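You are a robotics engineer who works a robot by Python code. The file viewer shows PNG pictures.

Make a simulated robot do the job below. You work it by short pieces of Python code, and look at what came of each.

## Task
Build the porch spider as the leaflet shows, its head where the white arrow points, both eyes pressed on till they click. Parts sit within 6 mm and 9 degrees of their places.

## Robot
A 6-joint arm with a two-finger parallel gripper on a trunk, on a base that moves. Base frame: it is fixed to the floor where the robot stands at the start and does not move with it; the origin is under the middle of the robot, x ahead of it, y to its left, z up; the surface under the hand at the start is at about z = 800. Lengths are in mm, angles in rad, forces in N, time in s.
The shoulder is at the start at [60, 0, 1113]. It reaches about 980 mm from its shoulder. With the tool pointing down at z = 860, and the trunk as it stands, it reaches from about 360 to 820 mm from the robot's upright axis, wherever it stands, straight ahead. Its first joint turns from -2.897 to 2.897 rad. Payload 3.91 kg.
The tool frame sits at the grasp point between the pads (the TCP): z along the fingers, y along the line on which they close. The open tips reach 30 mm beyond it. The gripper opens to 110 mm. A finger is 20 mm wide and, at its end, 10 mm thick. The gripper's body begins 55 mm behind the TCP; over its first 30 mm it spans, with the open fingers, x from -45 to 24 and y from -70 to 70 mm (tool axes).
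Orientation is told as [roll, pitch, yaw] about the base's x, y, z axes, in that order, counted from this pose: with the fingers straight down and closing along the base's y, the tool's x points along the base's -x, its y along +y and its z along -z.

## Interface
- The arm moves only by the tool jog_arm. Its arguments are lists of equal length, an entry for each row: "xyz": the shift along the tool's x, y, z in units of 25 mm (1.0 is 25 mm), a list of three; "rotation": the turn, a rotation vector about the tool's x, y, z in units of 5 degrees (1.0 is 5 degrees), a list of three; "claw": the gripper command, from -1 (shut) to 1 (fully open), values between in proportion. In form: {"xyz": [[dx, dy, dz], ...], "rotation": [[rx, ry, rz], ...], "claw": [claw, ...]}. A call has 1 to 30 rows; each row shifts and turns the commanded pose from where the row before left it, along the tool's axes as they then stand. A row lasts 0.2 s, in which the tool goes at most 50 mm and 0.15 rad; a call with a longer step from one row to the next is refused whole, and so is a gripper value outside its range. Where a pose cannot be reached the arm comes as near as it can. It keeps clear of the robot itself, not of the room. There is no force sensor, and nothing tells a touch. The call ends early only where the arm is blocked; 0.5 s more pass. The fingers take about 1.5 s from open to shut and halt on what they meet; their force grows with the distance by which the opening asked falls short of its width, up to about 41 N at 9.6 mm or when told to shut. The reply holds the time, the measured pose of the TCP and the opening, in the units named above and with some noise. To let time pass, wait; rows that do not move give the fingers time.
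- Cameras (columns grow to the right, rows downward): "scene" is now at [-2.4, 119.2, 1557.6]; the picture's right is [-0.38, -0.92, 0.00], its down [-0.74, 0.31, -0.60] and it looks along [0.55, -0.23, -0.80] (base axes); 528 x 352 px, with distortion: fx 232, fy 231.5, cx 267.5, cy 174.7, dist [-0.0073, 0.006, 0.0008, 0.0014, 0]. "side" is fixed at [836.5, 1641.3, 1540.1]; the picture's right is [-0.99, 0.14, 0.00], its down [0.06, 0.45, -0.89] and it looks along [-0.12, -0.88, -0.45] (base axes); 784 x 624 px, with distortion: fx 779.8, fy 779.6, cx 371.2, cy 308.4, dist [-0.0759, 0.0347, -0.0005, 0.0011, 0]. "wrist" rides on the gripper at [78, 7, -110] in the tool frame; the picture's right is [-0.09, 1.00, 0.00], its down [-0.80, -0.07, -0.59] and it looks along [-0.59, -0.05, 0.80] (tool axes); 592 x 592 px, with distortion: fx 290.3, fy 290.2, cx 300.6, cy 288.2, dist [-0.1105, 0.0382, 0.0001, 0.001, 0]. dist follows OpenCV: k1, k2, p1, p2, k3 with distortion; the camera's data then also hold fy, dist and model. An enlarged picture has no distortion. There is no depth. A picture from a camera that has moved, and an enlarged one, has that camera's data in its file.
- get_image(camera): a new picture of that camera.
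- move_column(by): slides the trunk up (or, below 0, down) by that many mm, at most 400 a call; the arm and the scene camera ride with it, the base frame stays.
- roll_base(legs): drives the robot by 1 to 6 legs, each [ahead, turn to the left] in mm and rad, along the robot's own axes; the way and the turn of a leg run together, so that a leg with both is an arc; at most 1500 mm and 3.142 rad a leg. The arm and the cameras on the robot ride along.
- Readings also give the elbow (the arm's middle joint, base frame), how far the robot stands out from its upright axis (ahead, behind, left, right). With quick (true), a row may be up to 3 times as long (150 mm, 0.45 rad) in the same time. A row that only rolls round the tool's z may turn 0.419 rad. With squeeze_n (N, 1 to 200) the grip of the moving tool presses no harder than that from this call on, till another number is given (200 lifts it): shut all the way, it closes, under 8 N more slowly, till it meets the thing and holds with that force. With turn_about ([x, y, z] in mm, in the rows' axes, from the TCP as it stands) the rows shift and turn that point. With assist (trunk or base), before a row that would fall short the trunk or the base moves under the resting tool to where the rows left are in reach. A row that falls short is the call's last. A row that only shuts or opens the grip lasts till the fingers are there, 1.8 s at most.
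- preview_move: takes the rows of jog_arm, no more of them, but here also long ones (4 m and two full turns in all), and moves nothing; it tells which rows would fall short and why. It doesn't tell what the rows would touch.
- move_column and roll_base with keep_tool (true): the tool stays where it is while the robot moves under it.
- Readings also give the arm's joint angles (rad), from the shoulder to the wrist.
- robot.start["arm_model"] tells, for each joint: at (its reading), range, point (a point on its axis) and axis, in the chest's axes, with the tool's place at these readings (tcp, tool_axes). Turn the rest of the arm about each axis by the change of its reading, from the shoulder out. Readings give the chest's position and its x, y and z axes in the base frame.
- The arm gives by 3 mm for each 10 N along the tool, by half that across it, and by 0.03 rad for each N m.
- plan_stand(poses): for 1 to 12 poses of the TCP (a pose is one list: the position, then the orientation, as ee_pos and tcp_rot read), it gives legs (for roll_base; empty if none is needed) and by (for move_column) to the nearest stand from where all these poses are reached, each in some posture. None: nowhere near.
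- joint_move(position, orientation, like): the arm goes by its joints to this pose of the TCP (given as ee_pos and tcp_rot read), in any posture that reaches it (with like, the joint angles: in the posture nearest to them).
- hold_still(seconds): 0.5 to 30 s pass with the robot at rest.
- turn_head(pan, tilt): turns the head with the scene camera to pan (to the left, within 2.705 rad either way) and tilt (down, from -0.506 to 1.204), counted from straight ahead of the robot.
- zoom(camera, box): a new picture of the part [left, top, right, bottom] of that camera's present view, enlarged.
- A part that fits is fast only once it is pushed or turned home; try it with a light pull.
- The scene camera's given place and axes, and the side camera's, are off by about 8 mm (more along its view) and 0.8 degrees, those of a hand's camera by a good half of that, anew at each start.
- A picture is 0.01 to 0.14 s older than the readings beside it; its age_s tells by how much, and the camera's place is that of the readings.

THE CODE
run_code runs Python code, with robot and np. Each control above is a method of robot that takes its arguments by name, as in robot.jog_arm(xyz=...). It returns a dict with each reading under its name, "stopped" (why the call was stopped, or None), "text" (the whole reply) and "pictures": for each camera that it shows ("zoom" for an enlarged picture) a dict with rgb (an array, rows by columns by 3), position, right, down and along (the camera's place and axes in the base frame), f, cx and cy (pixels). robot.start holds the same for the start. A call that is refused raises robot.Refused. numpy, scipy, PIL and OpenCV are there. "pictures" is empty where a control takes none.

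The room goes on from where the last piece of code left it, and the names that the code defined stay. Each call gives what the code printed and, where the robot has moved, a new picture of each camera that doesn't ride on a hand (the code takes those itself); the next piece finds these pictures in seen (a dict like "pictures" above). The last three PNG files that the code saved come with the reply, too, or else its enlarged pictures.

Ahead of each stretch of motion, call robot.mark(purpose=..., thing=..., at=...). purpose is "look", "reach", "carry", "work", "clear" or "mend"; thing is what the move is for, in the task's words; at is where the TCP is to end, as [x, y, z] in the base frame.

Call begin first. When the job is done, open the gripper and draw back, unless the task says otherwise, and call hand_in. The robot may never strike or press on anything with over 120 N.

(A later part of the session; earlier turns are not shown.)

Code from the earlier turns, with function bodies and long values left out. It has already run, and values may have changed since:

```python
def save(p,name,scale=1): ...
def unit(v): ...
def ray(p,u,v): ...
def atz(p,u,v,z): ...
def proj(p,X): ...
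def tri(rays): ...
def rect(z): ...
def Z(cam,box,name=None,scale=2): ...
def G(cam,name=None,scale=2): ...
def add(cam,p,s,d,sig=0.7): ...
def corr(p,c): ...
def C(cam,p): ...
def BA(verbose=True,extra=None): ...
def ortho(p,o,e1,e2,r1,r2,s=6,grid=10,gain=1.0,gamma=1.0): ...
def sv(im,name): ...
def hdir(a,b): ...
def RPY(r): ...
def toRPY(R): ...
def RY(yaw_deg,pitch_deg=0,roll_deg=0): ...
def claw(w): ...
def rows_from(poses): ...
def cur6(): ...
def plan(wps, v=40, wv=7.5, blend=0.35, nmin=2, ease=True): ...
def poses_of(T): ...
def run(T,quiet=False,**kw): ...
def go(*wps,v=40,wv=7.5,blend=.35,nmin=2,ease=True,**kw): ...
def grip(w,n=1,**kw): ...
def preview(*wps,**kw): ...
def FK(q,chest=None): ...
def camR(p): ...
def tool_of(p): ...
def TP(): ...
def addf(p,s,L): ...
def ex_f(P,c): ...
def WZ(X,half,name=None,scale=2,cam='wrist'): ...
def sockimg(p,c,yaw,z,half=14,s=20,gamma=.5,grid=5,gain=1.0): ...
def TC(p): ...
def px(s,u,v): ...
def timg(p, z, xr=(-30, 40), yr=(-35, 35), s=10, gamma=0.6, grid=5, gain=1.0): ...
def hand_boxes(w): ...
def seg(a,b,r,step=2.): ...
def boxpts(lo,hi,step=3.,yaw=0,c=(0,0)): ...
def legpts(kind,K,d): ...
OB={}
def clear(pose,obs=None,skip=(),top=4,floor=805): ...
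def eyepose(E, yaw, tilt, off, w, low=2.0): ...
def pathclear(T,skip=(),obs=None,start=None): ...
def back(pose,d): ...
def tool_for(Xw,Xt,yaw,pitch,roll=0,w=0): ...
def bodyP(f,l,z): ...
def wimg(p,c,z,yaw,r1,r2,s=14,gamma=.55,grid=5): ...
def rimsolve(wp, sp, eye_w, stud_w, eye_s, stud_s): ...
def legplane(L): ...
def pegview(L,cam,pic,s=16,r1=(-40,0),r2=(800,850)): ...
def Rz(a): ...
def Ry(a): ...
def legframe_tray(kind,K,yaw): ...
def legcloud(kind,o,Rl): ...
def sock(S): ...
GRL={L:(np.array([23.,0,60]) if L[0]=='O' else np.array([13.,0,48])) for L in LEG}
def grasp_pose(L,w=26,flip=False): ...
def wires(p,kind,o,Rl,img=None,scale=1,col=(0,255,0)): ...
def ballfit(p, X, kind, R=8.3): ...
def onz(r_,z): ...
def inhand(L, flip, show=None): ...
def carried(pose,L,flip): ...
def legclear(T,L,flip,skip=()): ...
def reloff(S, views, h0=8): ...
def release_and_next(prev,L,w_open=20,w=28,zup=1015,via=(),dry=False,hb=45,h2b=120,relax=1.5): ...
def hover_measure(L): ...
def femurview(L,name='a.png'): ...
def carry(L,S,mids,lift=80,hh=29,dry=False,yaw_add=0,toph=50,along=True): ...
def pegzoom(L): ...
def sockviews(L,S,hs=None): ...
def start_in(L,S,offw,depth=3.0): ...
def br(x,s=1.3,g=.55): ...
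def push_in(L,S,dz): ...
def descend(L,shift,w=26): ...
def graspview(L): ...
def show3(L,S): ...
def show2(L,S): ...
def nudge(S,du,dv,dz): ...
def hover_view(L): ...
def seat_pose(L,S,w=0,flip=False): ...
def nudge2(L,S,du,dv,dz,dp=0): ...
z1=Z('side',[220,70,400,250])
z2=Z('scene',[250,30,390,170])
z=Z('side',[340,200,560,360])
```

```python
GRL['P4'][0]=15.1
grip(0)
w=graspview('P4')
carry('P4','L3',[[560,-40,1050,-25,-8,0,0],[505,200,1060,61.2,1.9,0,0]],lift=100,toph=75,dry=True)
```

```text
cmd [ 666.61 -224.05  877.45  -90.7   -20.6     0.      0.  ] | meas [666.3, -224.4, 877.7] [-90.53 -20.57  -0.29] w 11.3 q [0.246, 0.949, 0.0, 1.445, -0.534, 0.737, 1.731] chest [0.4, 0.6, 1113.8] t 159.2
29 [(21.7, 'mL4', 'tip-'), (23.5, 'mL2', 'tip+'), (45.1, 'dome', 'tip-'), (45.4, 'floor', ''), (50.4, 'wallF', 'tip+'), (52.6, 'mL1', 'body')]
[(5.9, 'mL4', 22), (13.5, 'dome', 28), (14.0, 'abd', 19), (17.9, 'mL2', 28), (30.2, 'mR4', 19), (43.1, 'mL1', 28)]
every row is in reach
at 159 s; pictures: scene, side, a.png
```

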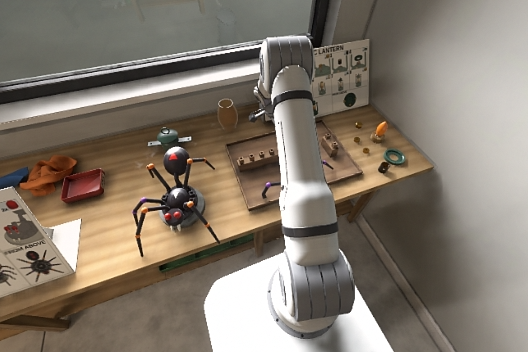

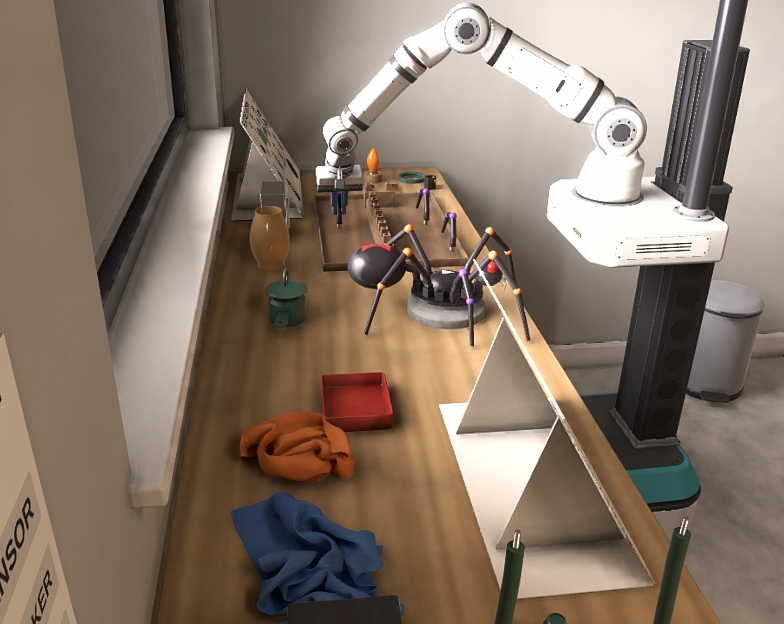

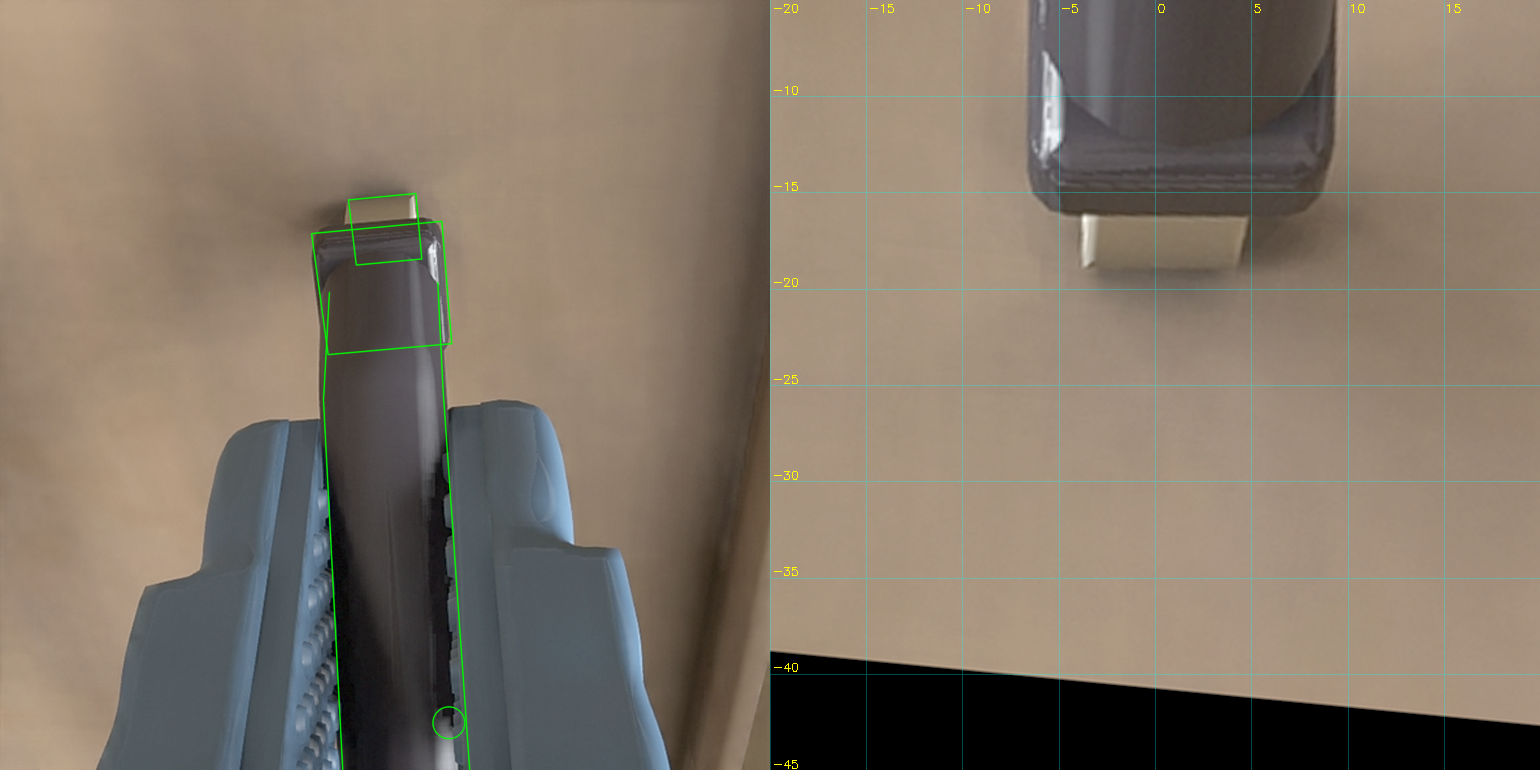

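```python
GRL['P4'][0]=14.9
carry('P4','L3',[[575,-60,1070,-30,-8,0,0],[500,220,1095,61.2,1.9,0,0]],lift=100,toph=100,dry=True)
carry('P4','L3',[[560,-60,1065,-25,-8,0,0],[490,220,1085,66,1.9,0,0]],lift=100,toph=90,dry=True)
```

```text
29 [(21.7, 'mL4', 'tip-'), (23.5, 'mL2', 'tip+'), (45.0, 'dome', 'tip-'), (45.5, 'floor', ''), (50.4, 'wallF', 'tip+'), (52.6, 'mL1', 'body')]
[(13.5, 'dome', 28), (16.9, 'mL4', 28), (17.9, 'mL2', 28), (39.2, 'abd', 19), (43.1, 'mL1', 28), (44.4, 'wallF', 0)]
every row is in reach
30 [(21.7, 'mL4', 'tip-'), (23.5, 'mL2', 'tip+'), (45.0, 'dome', 'tip-'), (45.3, 'floor', ''), (50.4, 'wallF', 'tip+'), (52.6, 'mL1', 'body')]
[(13.5, 'dome', 29), (16.9, 'mL4', 29), (17.9, 'mL2', 29), (30.8, 'mR4', 19), (36.9, 'abd', 19), (43.1, 'mL1', 29)]
every row is in reach
at 159 s; pictures: scene, side
```

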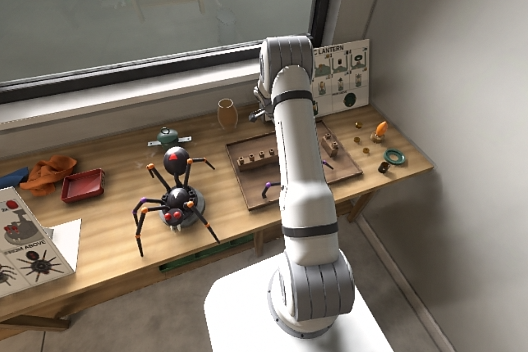

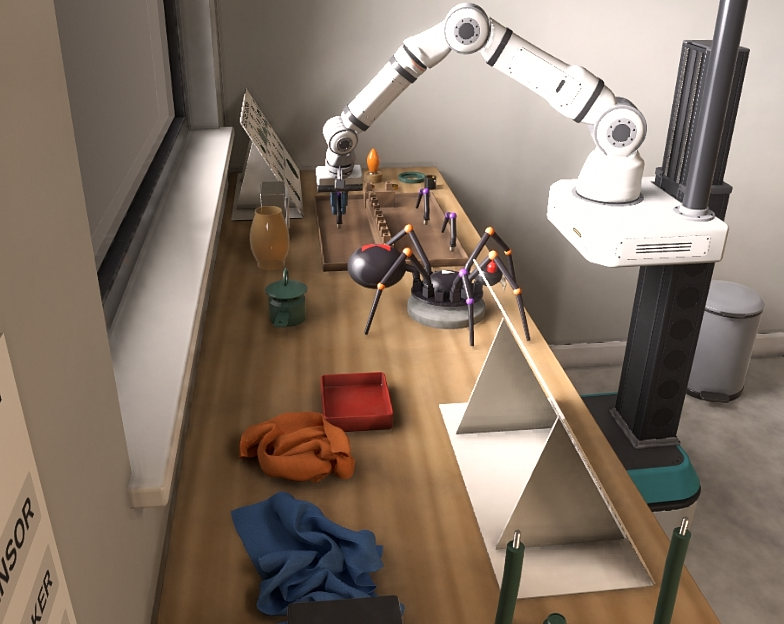

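```python
carry('P4','L3',[[575,-60,1070,-30,-8,0,0],[500,220,1095,61.2,1.9,0,0]],lift=100,toph=100)
w,sd,sc=show3('P4','L3')
```

```text
cmd [523.34 297.96 946.67  61.2    1.9    0.     0.  ] | meas [520.8, 297.9, 948.5] [61.19  2.06  0.06] w 11.2 q [-0.579, 0.672, 0.0, 1.738, -0.024, 0.763, -0.471] chest [0.3, 0.6, 1113.8] t 165.4
[519.978 297.379 947.973  61.327   1.903  -0.013]
at 165 s; pictures: scene, side, a.png, b.png, c.png
```

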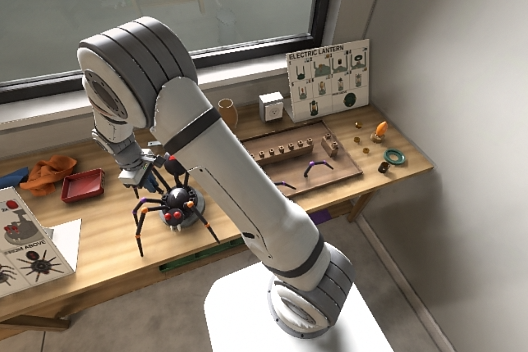

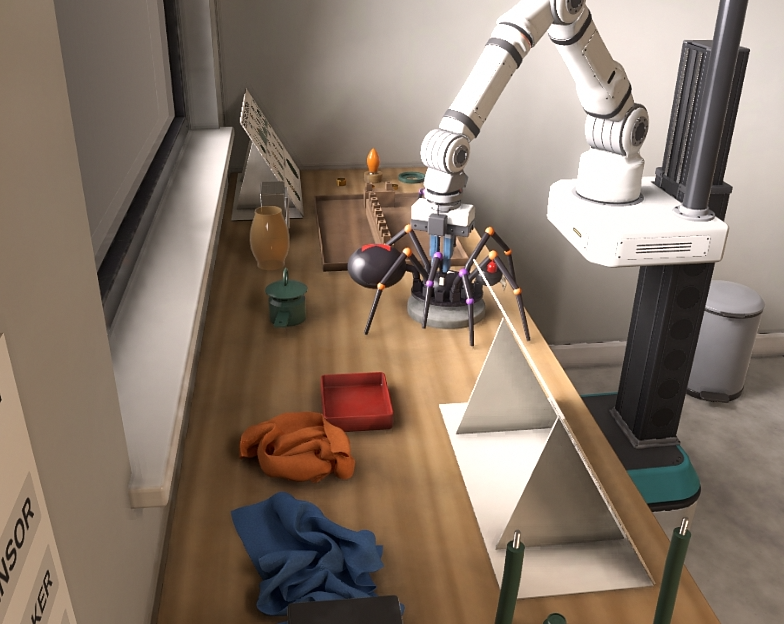

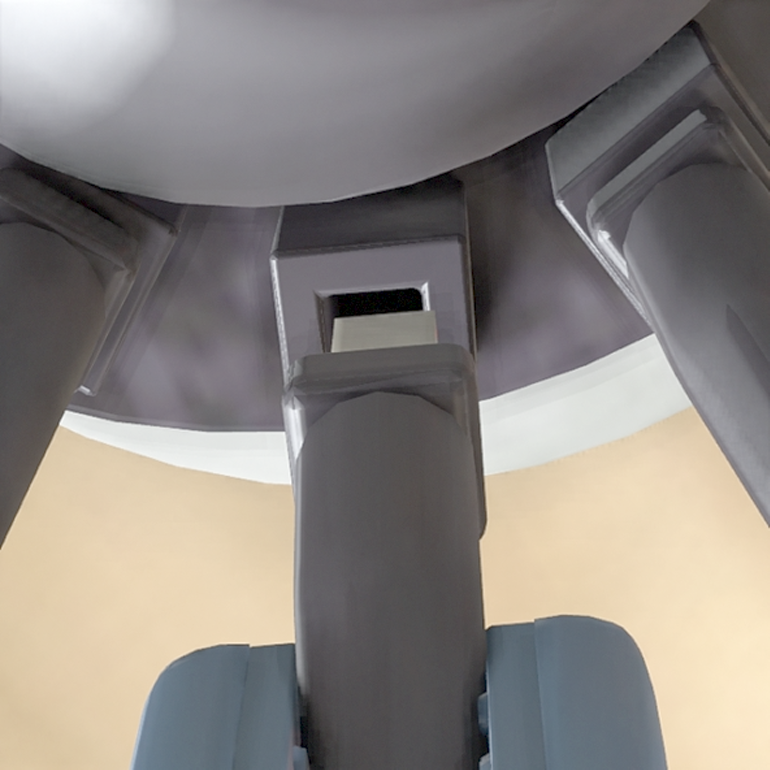

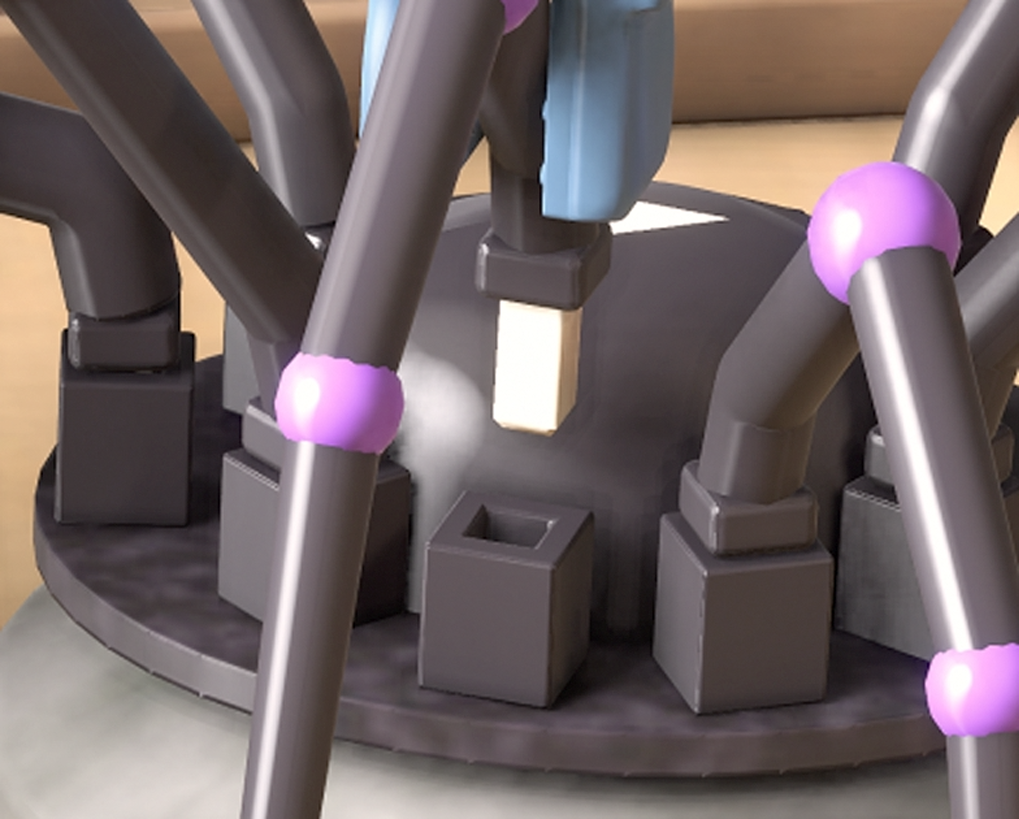

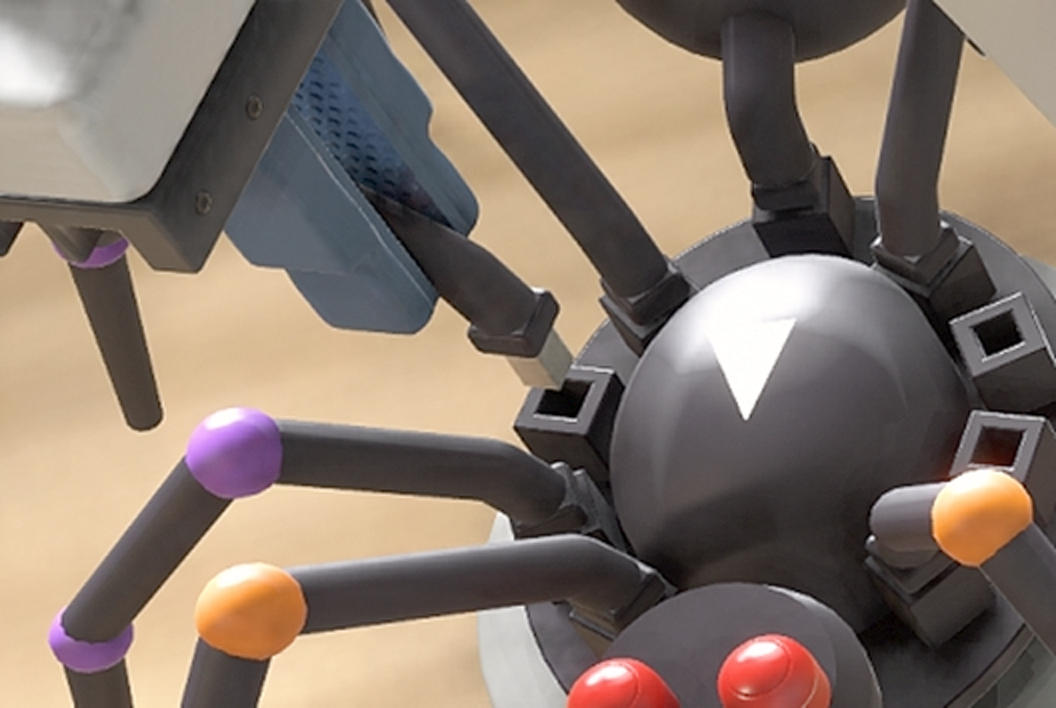

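```python
off,offw=reloff('L3',[('side',sd,1.3,{(1,-1,4.9):(461,535),(1,1,4.9):(537,548),(-1,1,4.9):(560,518),(-1,-1,4.9):(483,505),(1,-1,8.2):(427,544),(1,1,8.2):(555,566),(-1,1,8.2):(594,513)},{(1,-1,4):(493,420),(1,1,4):(556,430),(-1,1,4):(575,403)}),
 ('wrist',w,1.3,{(-1,-1,4.9):(315,291),(-1,1,4.9):(428,282),(-1,-1,8.2):(273,255),(-1,1,8.2):(464,236)},{(-1,-1,4):(334,318),(-1,1,4):(435,310)}),
 ('scene',sc,2,{(1,1,8.2):(514,424),(-1,1,8.2):(585,434),(-1,-1,8.2):(613,370)},{(1,1,4):(526,384),(-1,1,4):(560,389),(-1,-1,4):(574,358)})])
print(off,offw)
```

```text
side socket px shift [-4.1  1.8] spread mm [0.06 0.18]
wrist socket px shift [-3.7  6.2] spread mm [0.11 0.08]
scene socket px shift [-1.5 -1.9] spread mm [0.37 0.3 ]
res mm [ 0.17  0.12  0.18  0.16  0.12  0.25  0.12 -0.06  0.1  -0.19 -0.46 -0.05  0.14 -0.28  0.24 -0.56]
[-2.905  1.642 14.491] [-2.838 -1.754 14.491]
at 165 s; pictures: none, as the robot has not moved
```

```python
start_in('P4','L3',offw*[.8,.8,1],depth=0.3)
w,sd,sc=show2('P4','L3')
```

```text
cmd [525.61 299.36 933.38  61.2    1.9    0.     0.  ] | meas [524.6, 299.6, 934.7] [61.31  2.06  0.06] w 11.2 q [-0.579, 0.702, 0.0, 1.726, -0.024, 0.744, -0.473] chest [0.3, 0.6, 1113.8] t 166.9
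at 167 s; pictures: scene, side, a.png
```

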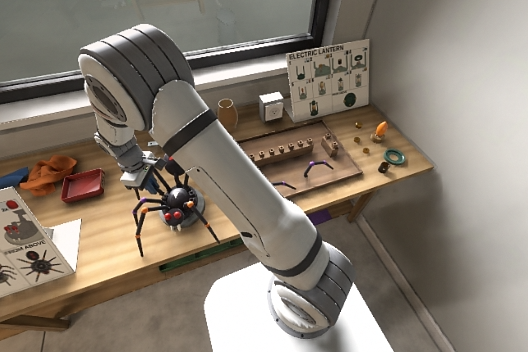

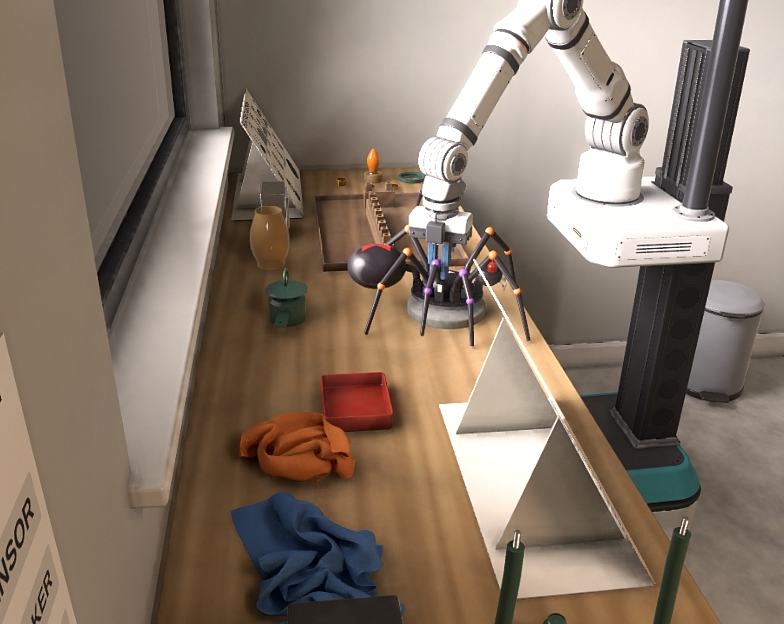

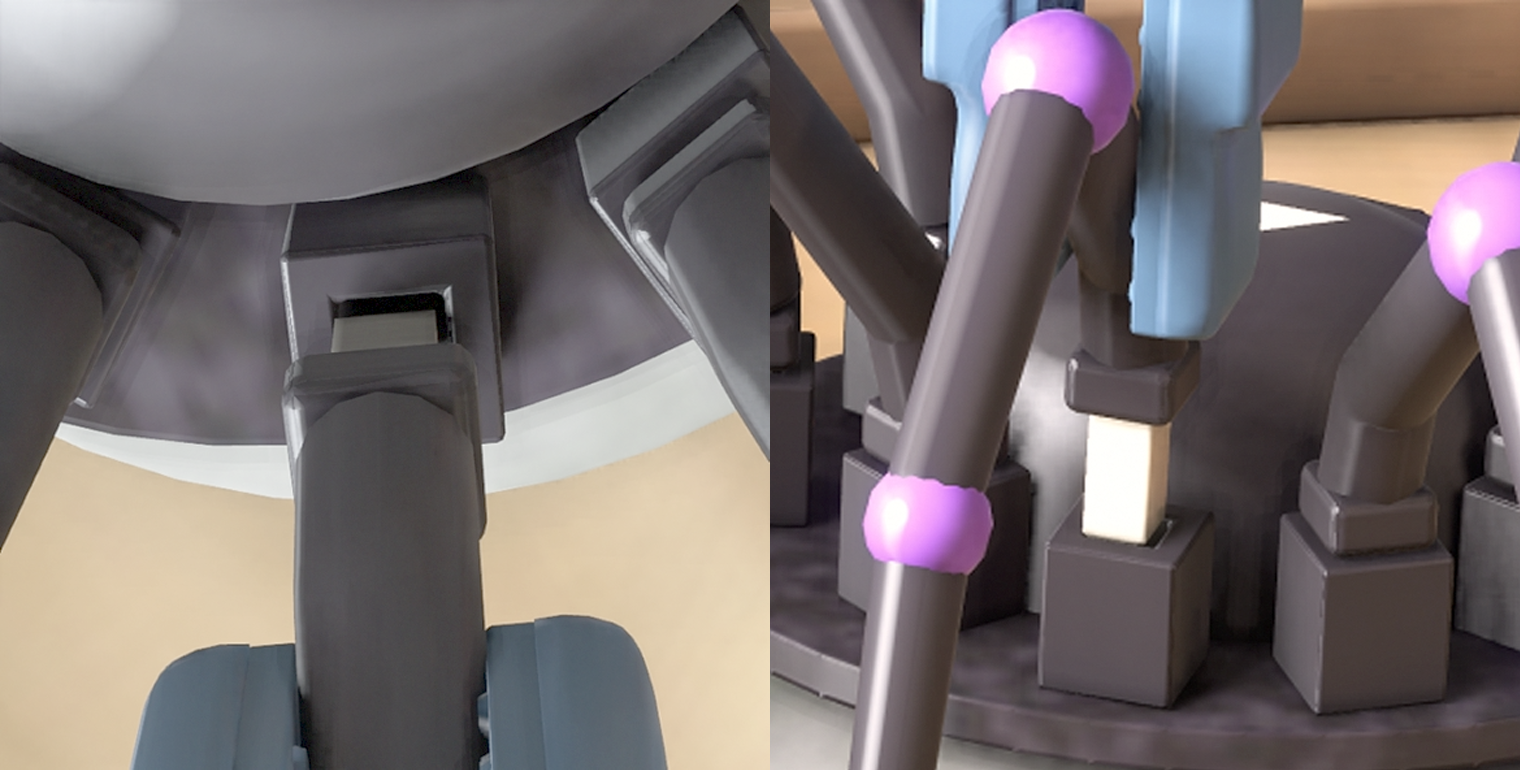

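```python
nudge2('P4','L3',-0.4,0.4,5.5)
w,sd,sc=show2('P4','L3')
```

```text
cmd [525.07 299.21 927.88  61.2    1.9    0.     0.  ] | meas [523.3, 298.8, 928.2] [61.19  2.06  0.06] w 11.2 q [-0.579, 0.712, 0.0, 1.728, -0.024, 0.733, -0.471] chest [0.3, 0.6, 1113.8] t 168.1
at 168 s; pictures: scene, side, a.png
```

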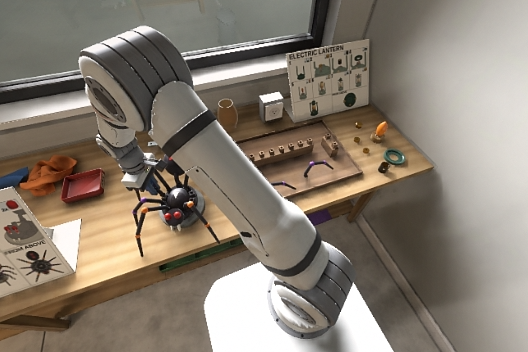

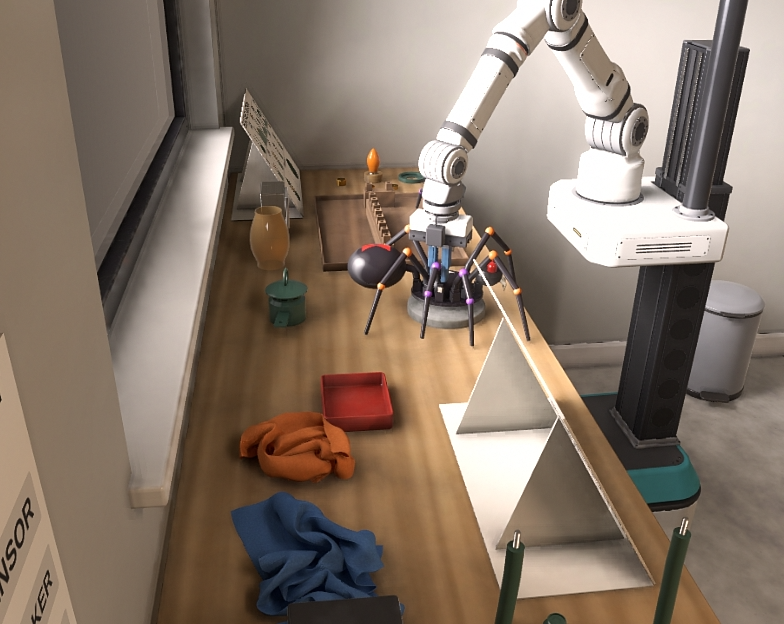

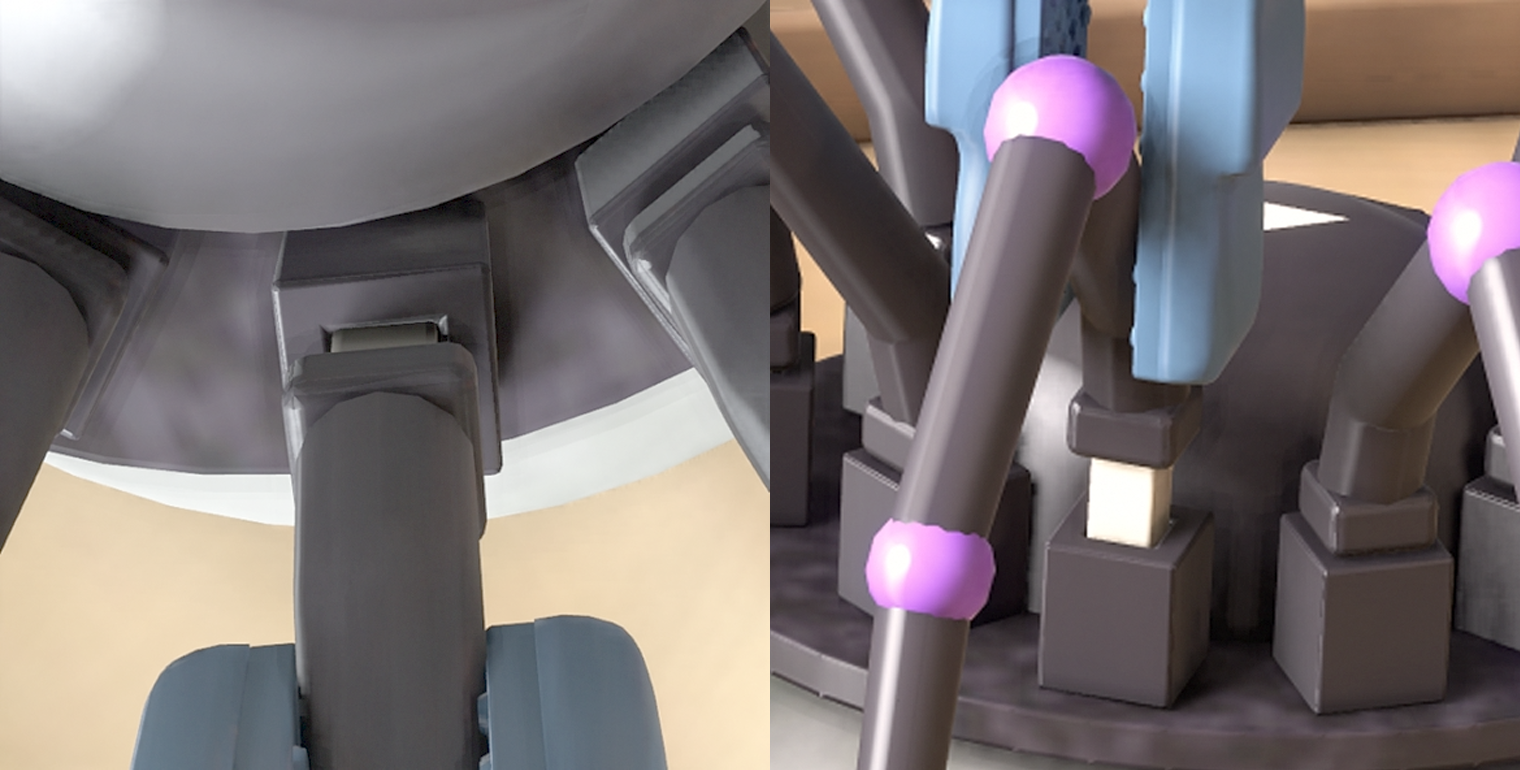

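```python
push_in('P4','L3',13.0); print(TP())
```

```text
cmd [525.07 299.21 914.88  61.2    1.9    0.     0.  ] | meas [522.8, 298.7, 916.6] [61.31  2.06 -0.06] w 11.2 q [-0.581, 0.731, 0.0, 1.73, -0.028, 0.712, -0.468] chest [0.2, 0.6, 1113.9] t 169.4
[522.835 299.035 917.969  61.407   1.914  -0.103]
at 169 s; pictures: scene, side, a.png
```

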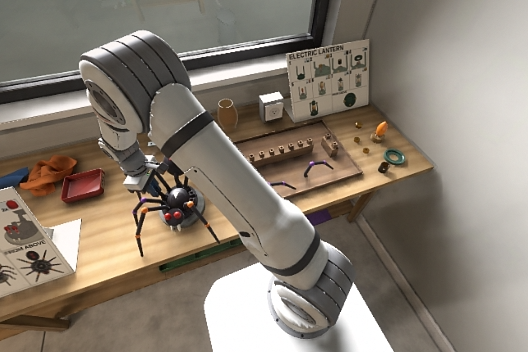

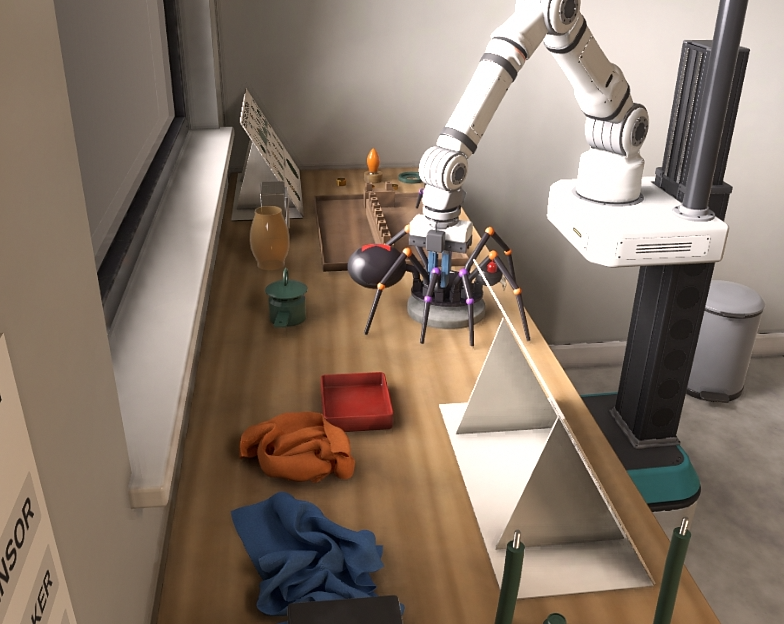

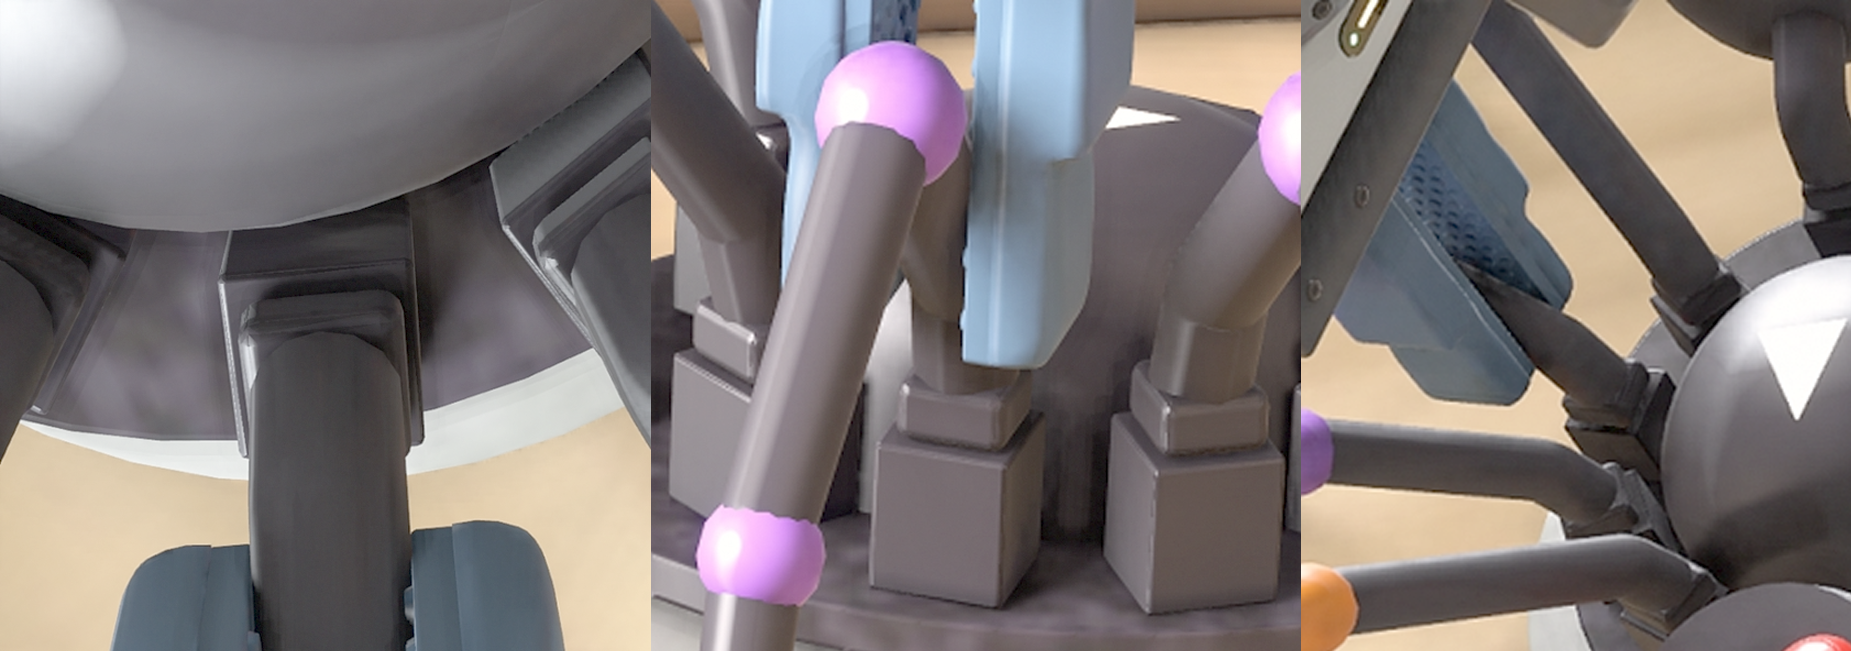

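```python
release_and_next('P4','P1',w_open=18,w=28,zup=1020,via=([470,130,1030,-20,-8,0,28],),dry=True)
print(clear(np.array([522.8,299,917.5,61.2,1.9,0,18]),skip=['mL3'],top=5))
```

```text
25 [(-6.0, 'mL3', 'tip+'), (10.6, 'P1', 'tip+'), (11.4, 'mL4', 'body'), (17.7, 'mL2', 'tip+'), (28.2, 'dome', 'tip-'), (37.2, 'mL1', 'body')]
every row is in reach
[(8.0, 'mL4', 'body'), (8.6, 'mL2', 'tip+'), (25.2, 'dome', 'tip-'), (33.8, 'mL1', 'body'), (46.4, 'abd', 'tip-')]
at 169 s; pictures: scene, side
```

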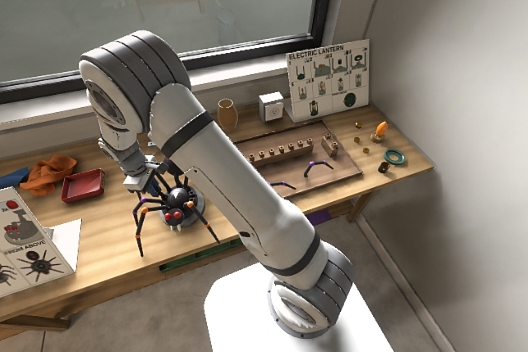

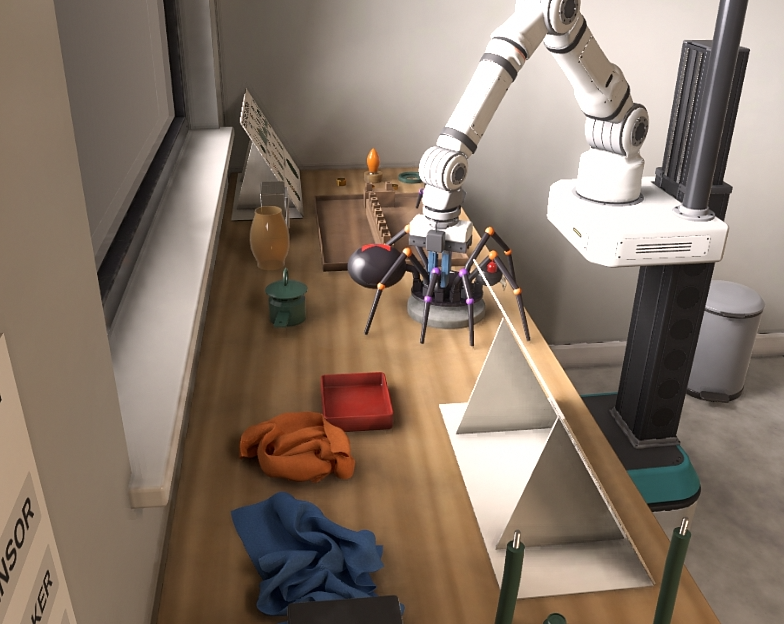

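```python
release_and_next('P4','P1',w_open=19,w=28,zup=1020,via=([470,130,1030,-20,-8,0,28],))
wz=hover_view('P1')
z=Z('side',[340,200,560,360]); sv(br(z,1.3),'b.png')
```

```text
24 [(0.4, 'mL3', 'fin+'), (7.2, 'mL4', 'tip-'), (10.3, 'mL2', 'tip+'), (10.6, 'P1', 'tip+'), (29.3, 'dome', 'tip-'), (38.0, 'mL1', 'body')]
cmd [412.11 -25.52 919.94 -91.29 -20.6    0.    28.  ] | meas [411.3, -24.6, 919.8] [-91.04 -20.51  -0.29] w 28.1 q [-0.127, 0.463, 0.0, 2.384, -0.812, 0.492, 2.477] chest [0.3, 0.6, 1113.8] t 175.3
[410.691 -26.999 919.443 -90.845 -20.465  -0.242]
tool - cmd [-1.42  -1.482 -0.492]
at 175 s; pictures: scene, side, a.png, b.png
```

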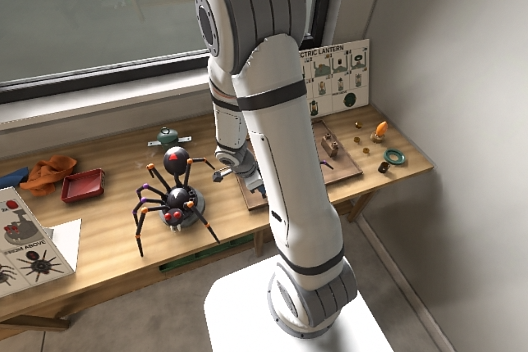

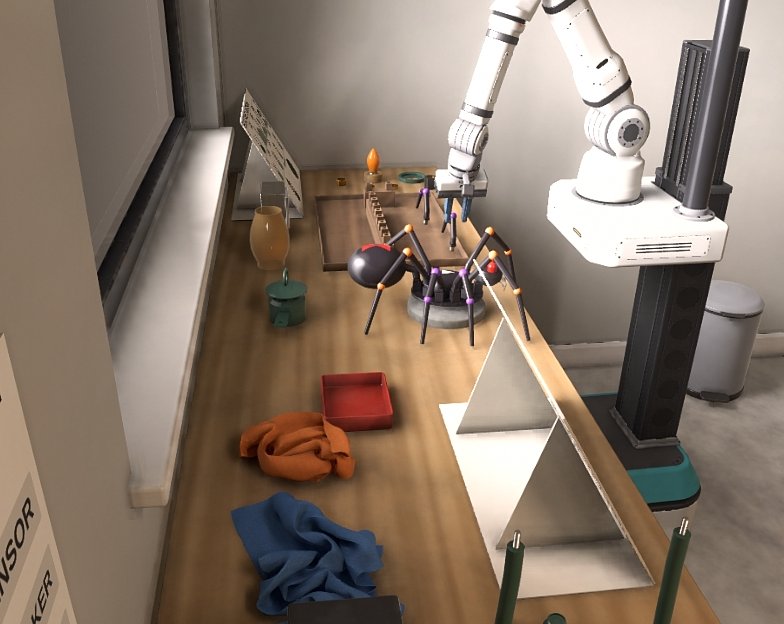

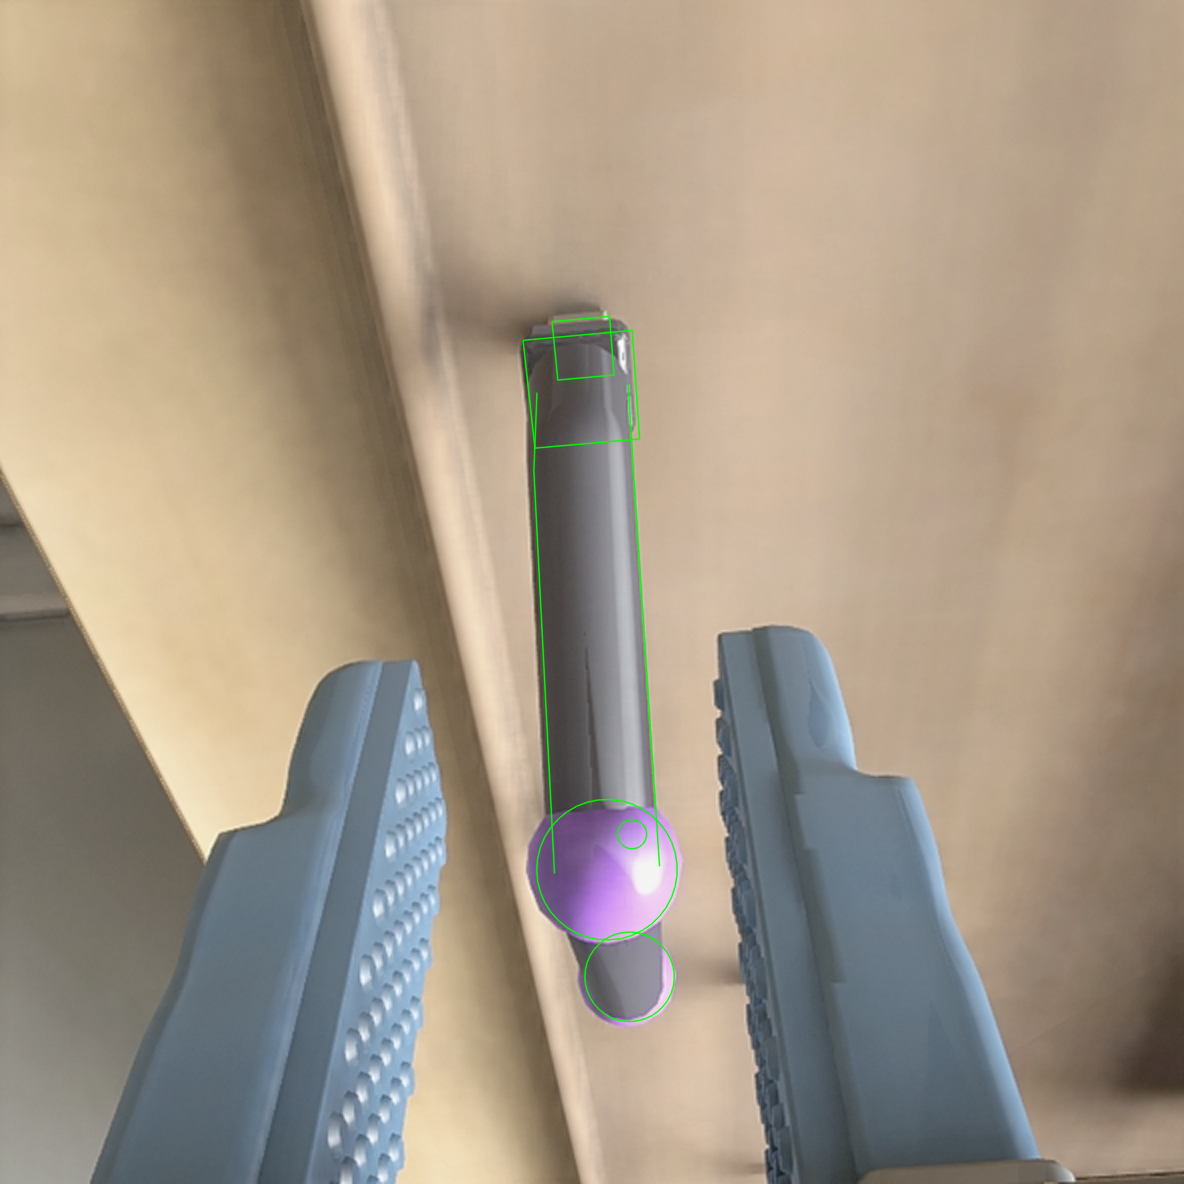

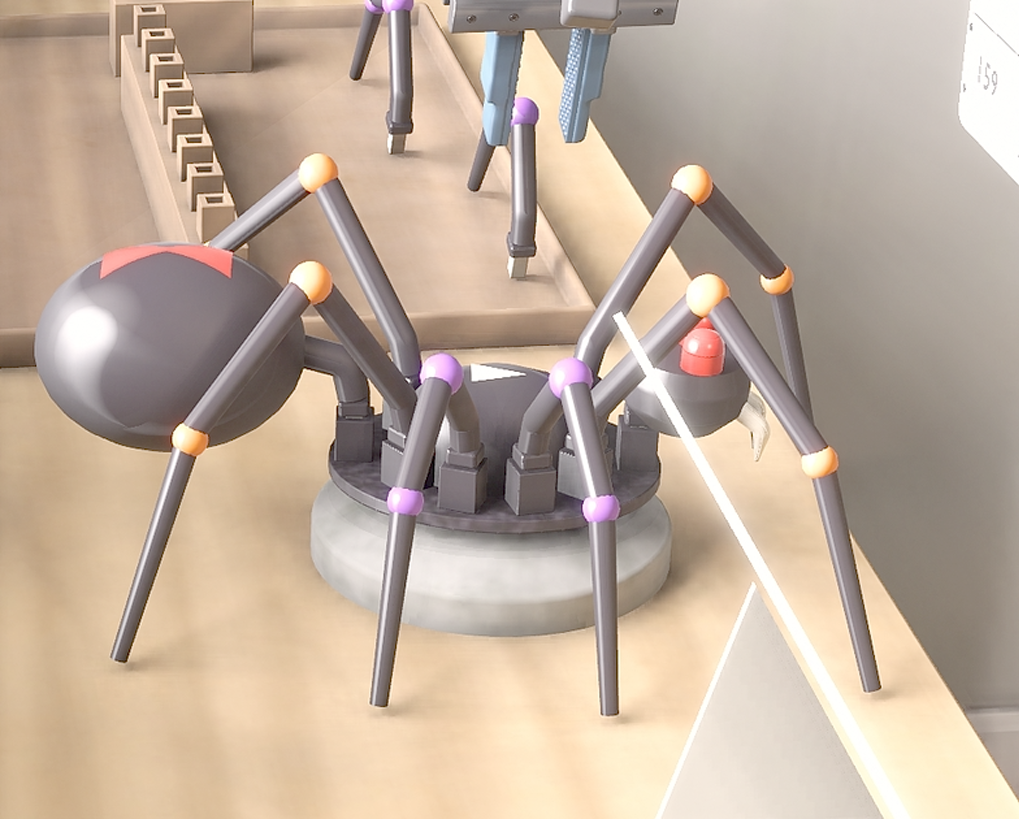

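```python
w=descend('P1',[0.7,0.6,0])
```

```text
cmd [412.45 -40.75 877.81 -91.29 -20.6    0.    26.  ] | meas [411.7, -41.4, 879.3] [-91.16 -20.51  -0.29] w 26.6 q [-0.084, 0.579, 0.0, 2.377, -1.023, 0.417, 2.663] chest [0.2, 0.6, 1113.8] t 176.8
[411.564 -41.686 878.079 -90.996 -20.478  -0.312]
at 177 s; pictures: scene, side, a.png
```

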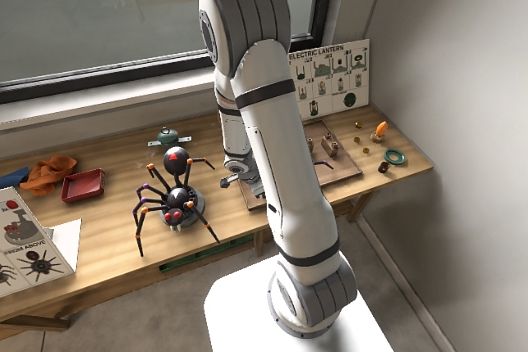

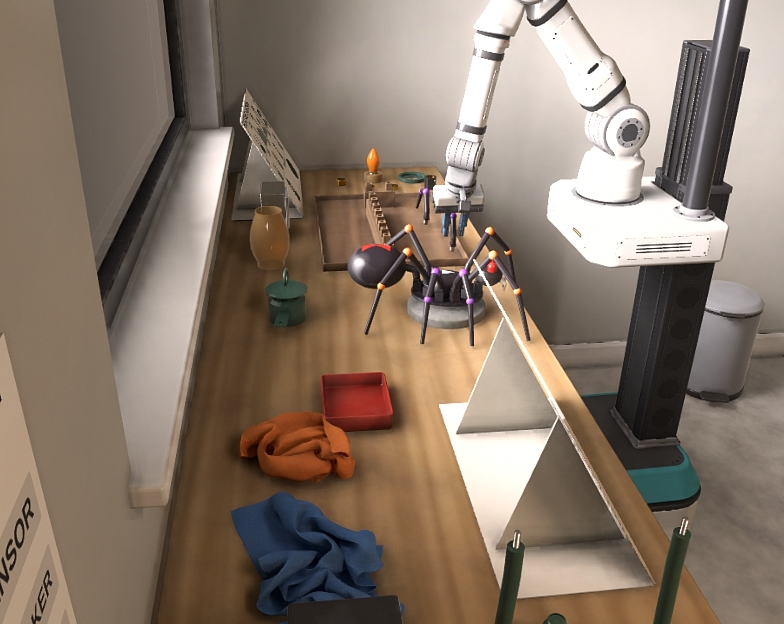

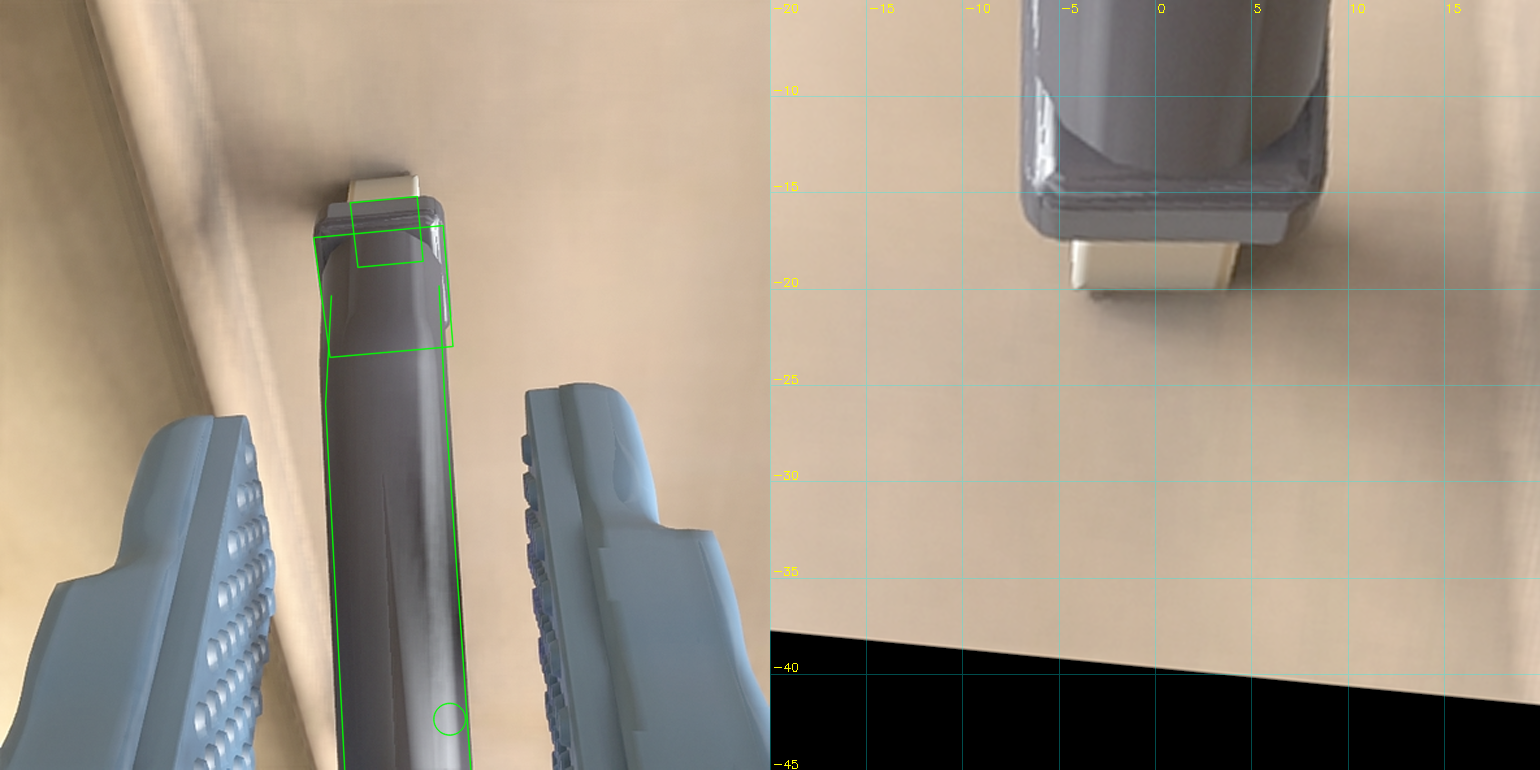

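```python
GRL['P1'][0]=16.2
grip(0)
w=graspview('P1')
carry('P1','R2',[[450,110,995,-110,-2,0,0]],lift=85,toph=38,dry=True)
```

```text
cmd [412.45 -40.75 877.81 -91.29 -20.6    0.     0.  ] | meas [411.9, -41.3, 879.0] [-91.16 -20.51  -0.29] w 11.1 q [-0.084, 0.579, 0.0, 2.377, -1.023, 0.417, 2.665] chest [0.3, 0.6, 1113.8] t 177.5
11 [(24.1, 'mR1', 'tip-'), (45.6, 'dome', 'tip-'), (45.6, 'floor', ''), (51.1, 'mR4', 'body'), (52.9, 'head', 'tip-'), (61.1, 'eyes', 'tip-')]
[(13.7, 'dome', 10), (19.3, 'mR1', 10), (40.8, 'mR4', 10), (47.7, 'head', 10), (51.9, 'wallL', 0), (59.3, 'P2', 0)]
every row is in reach
at 178 s; pictures: scene, side, a.png
```

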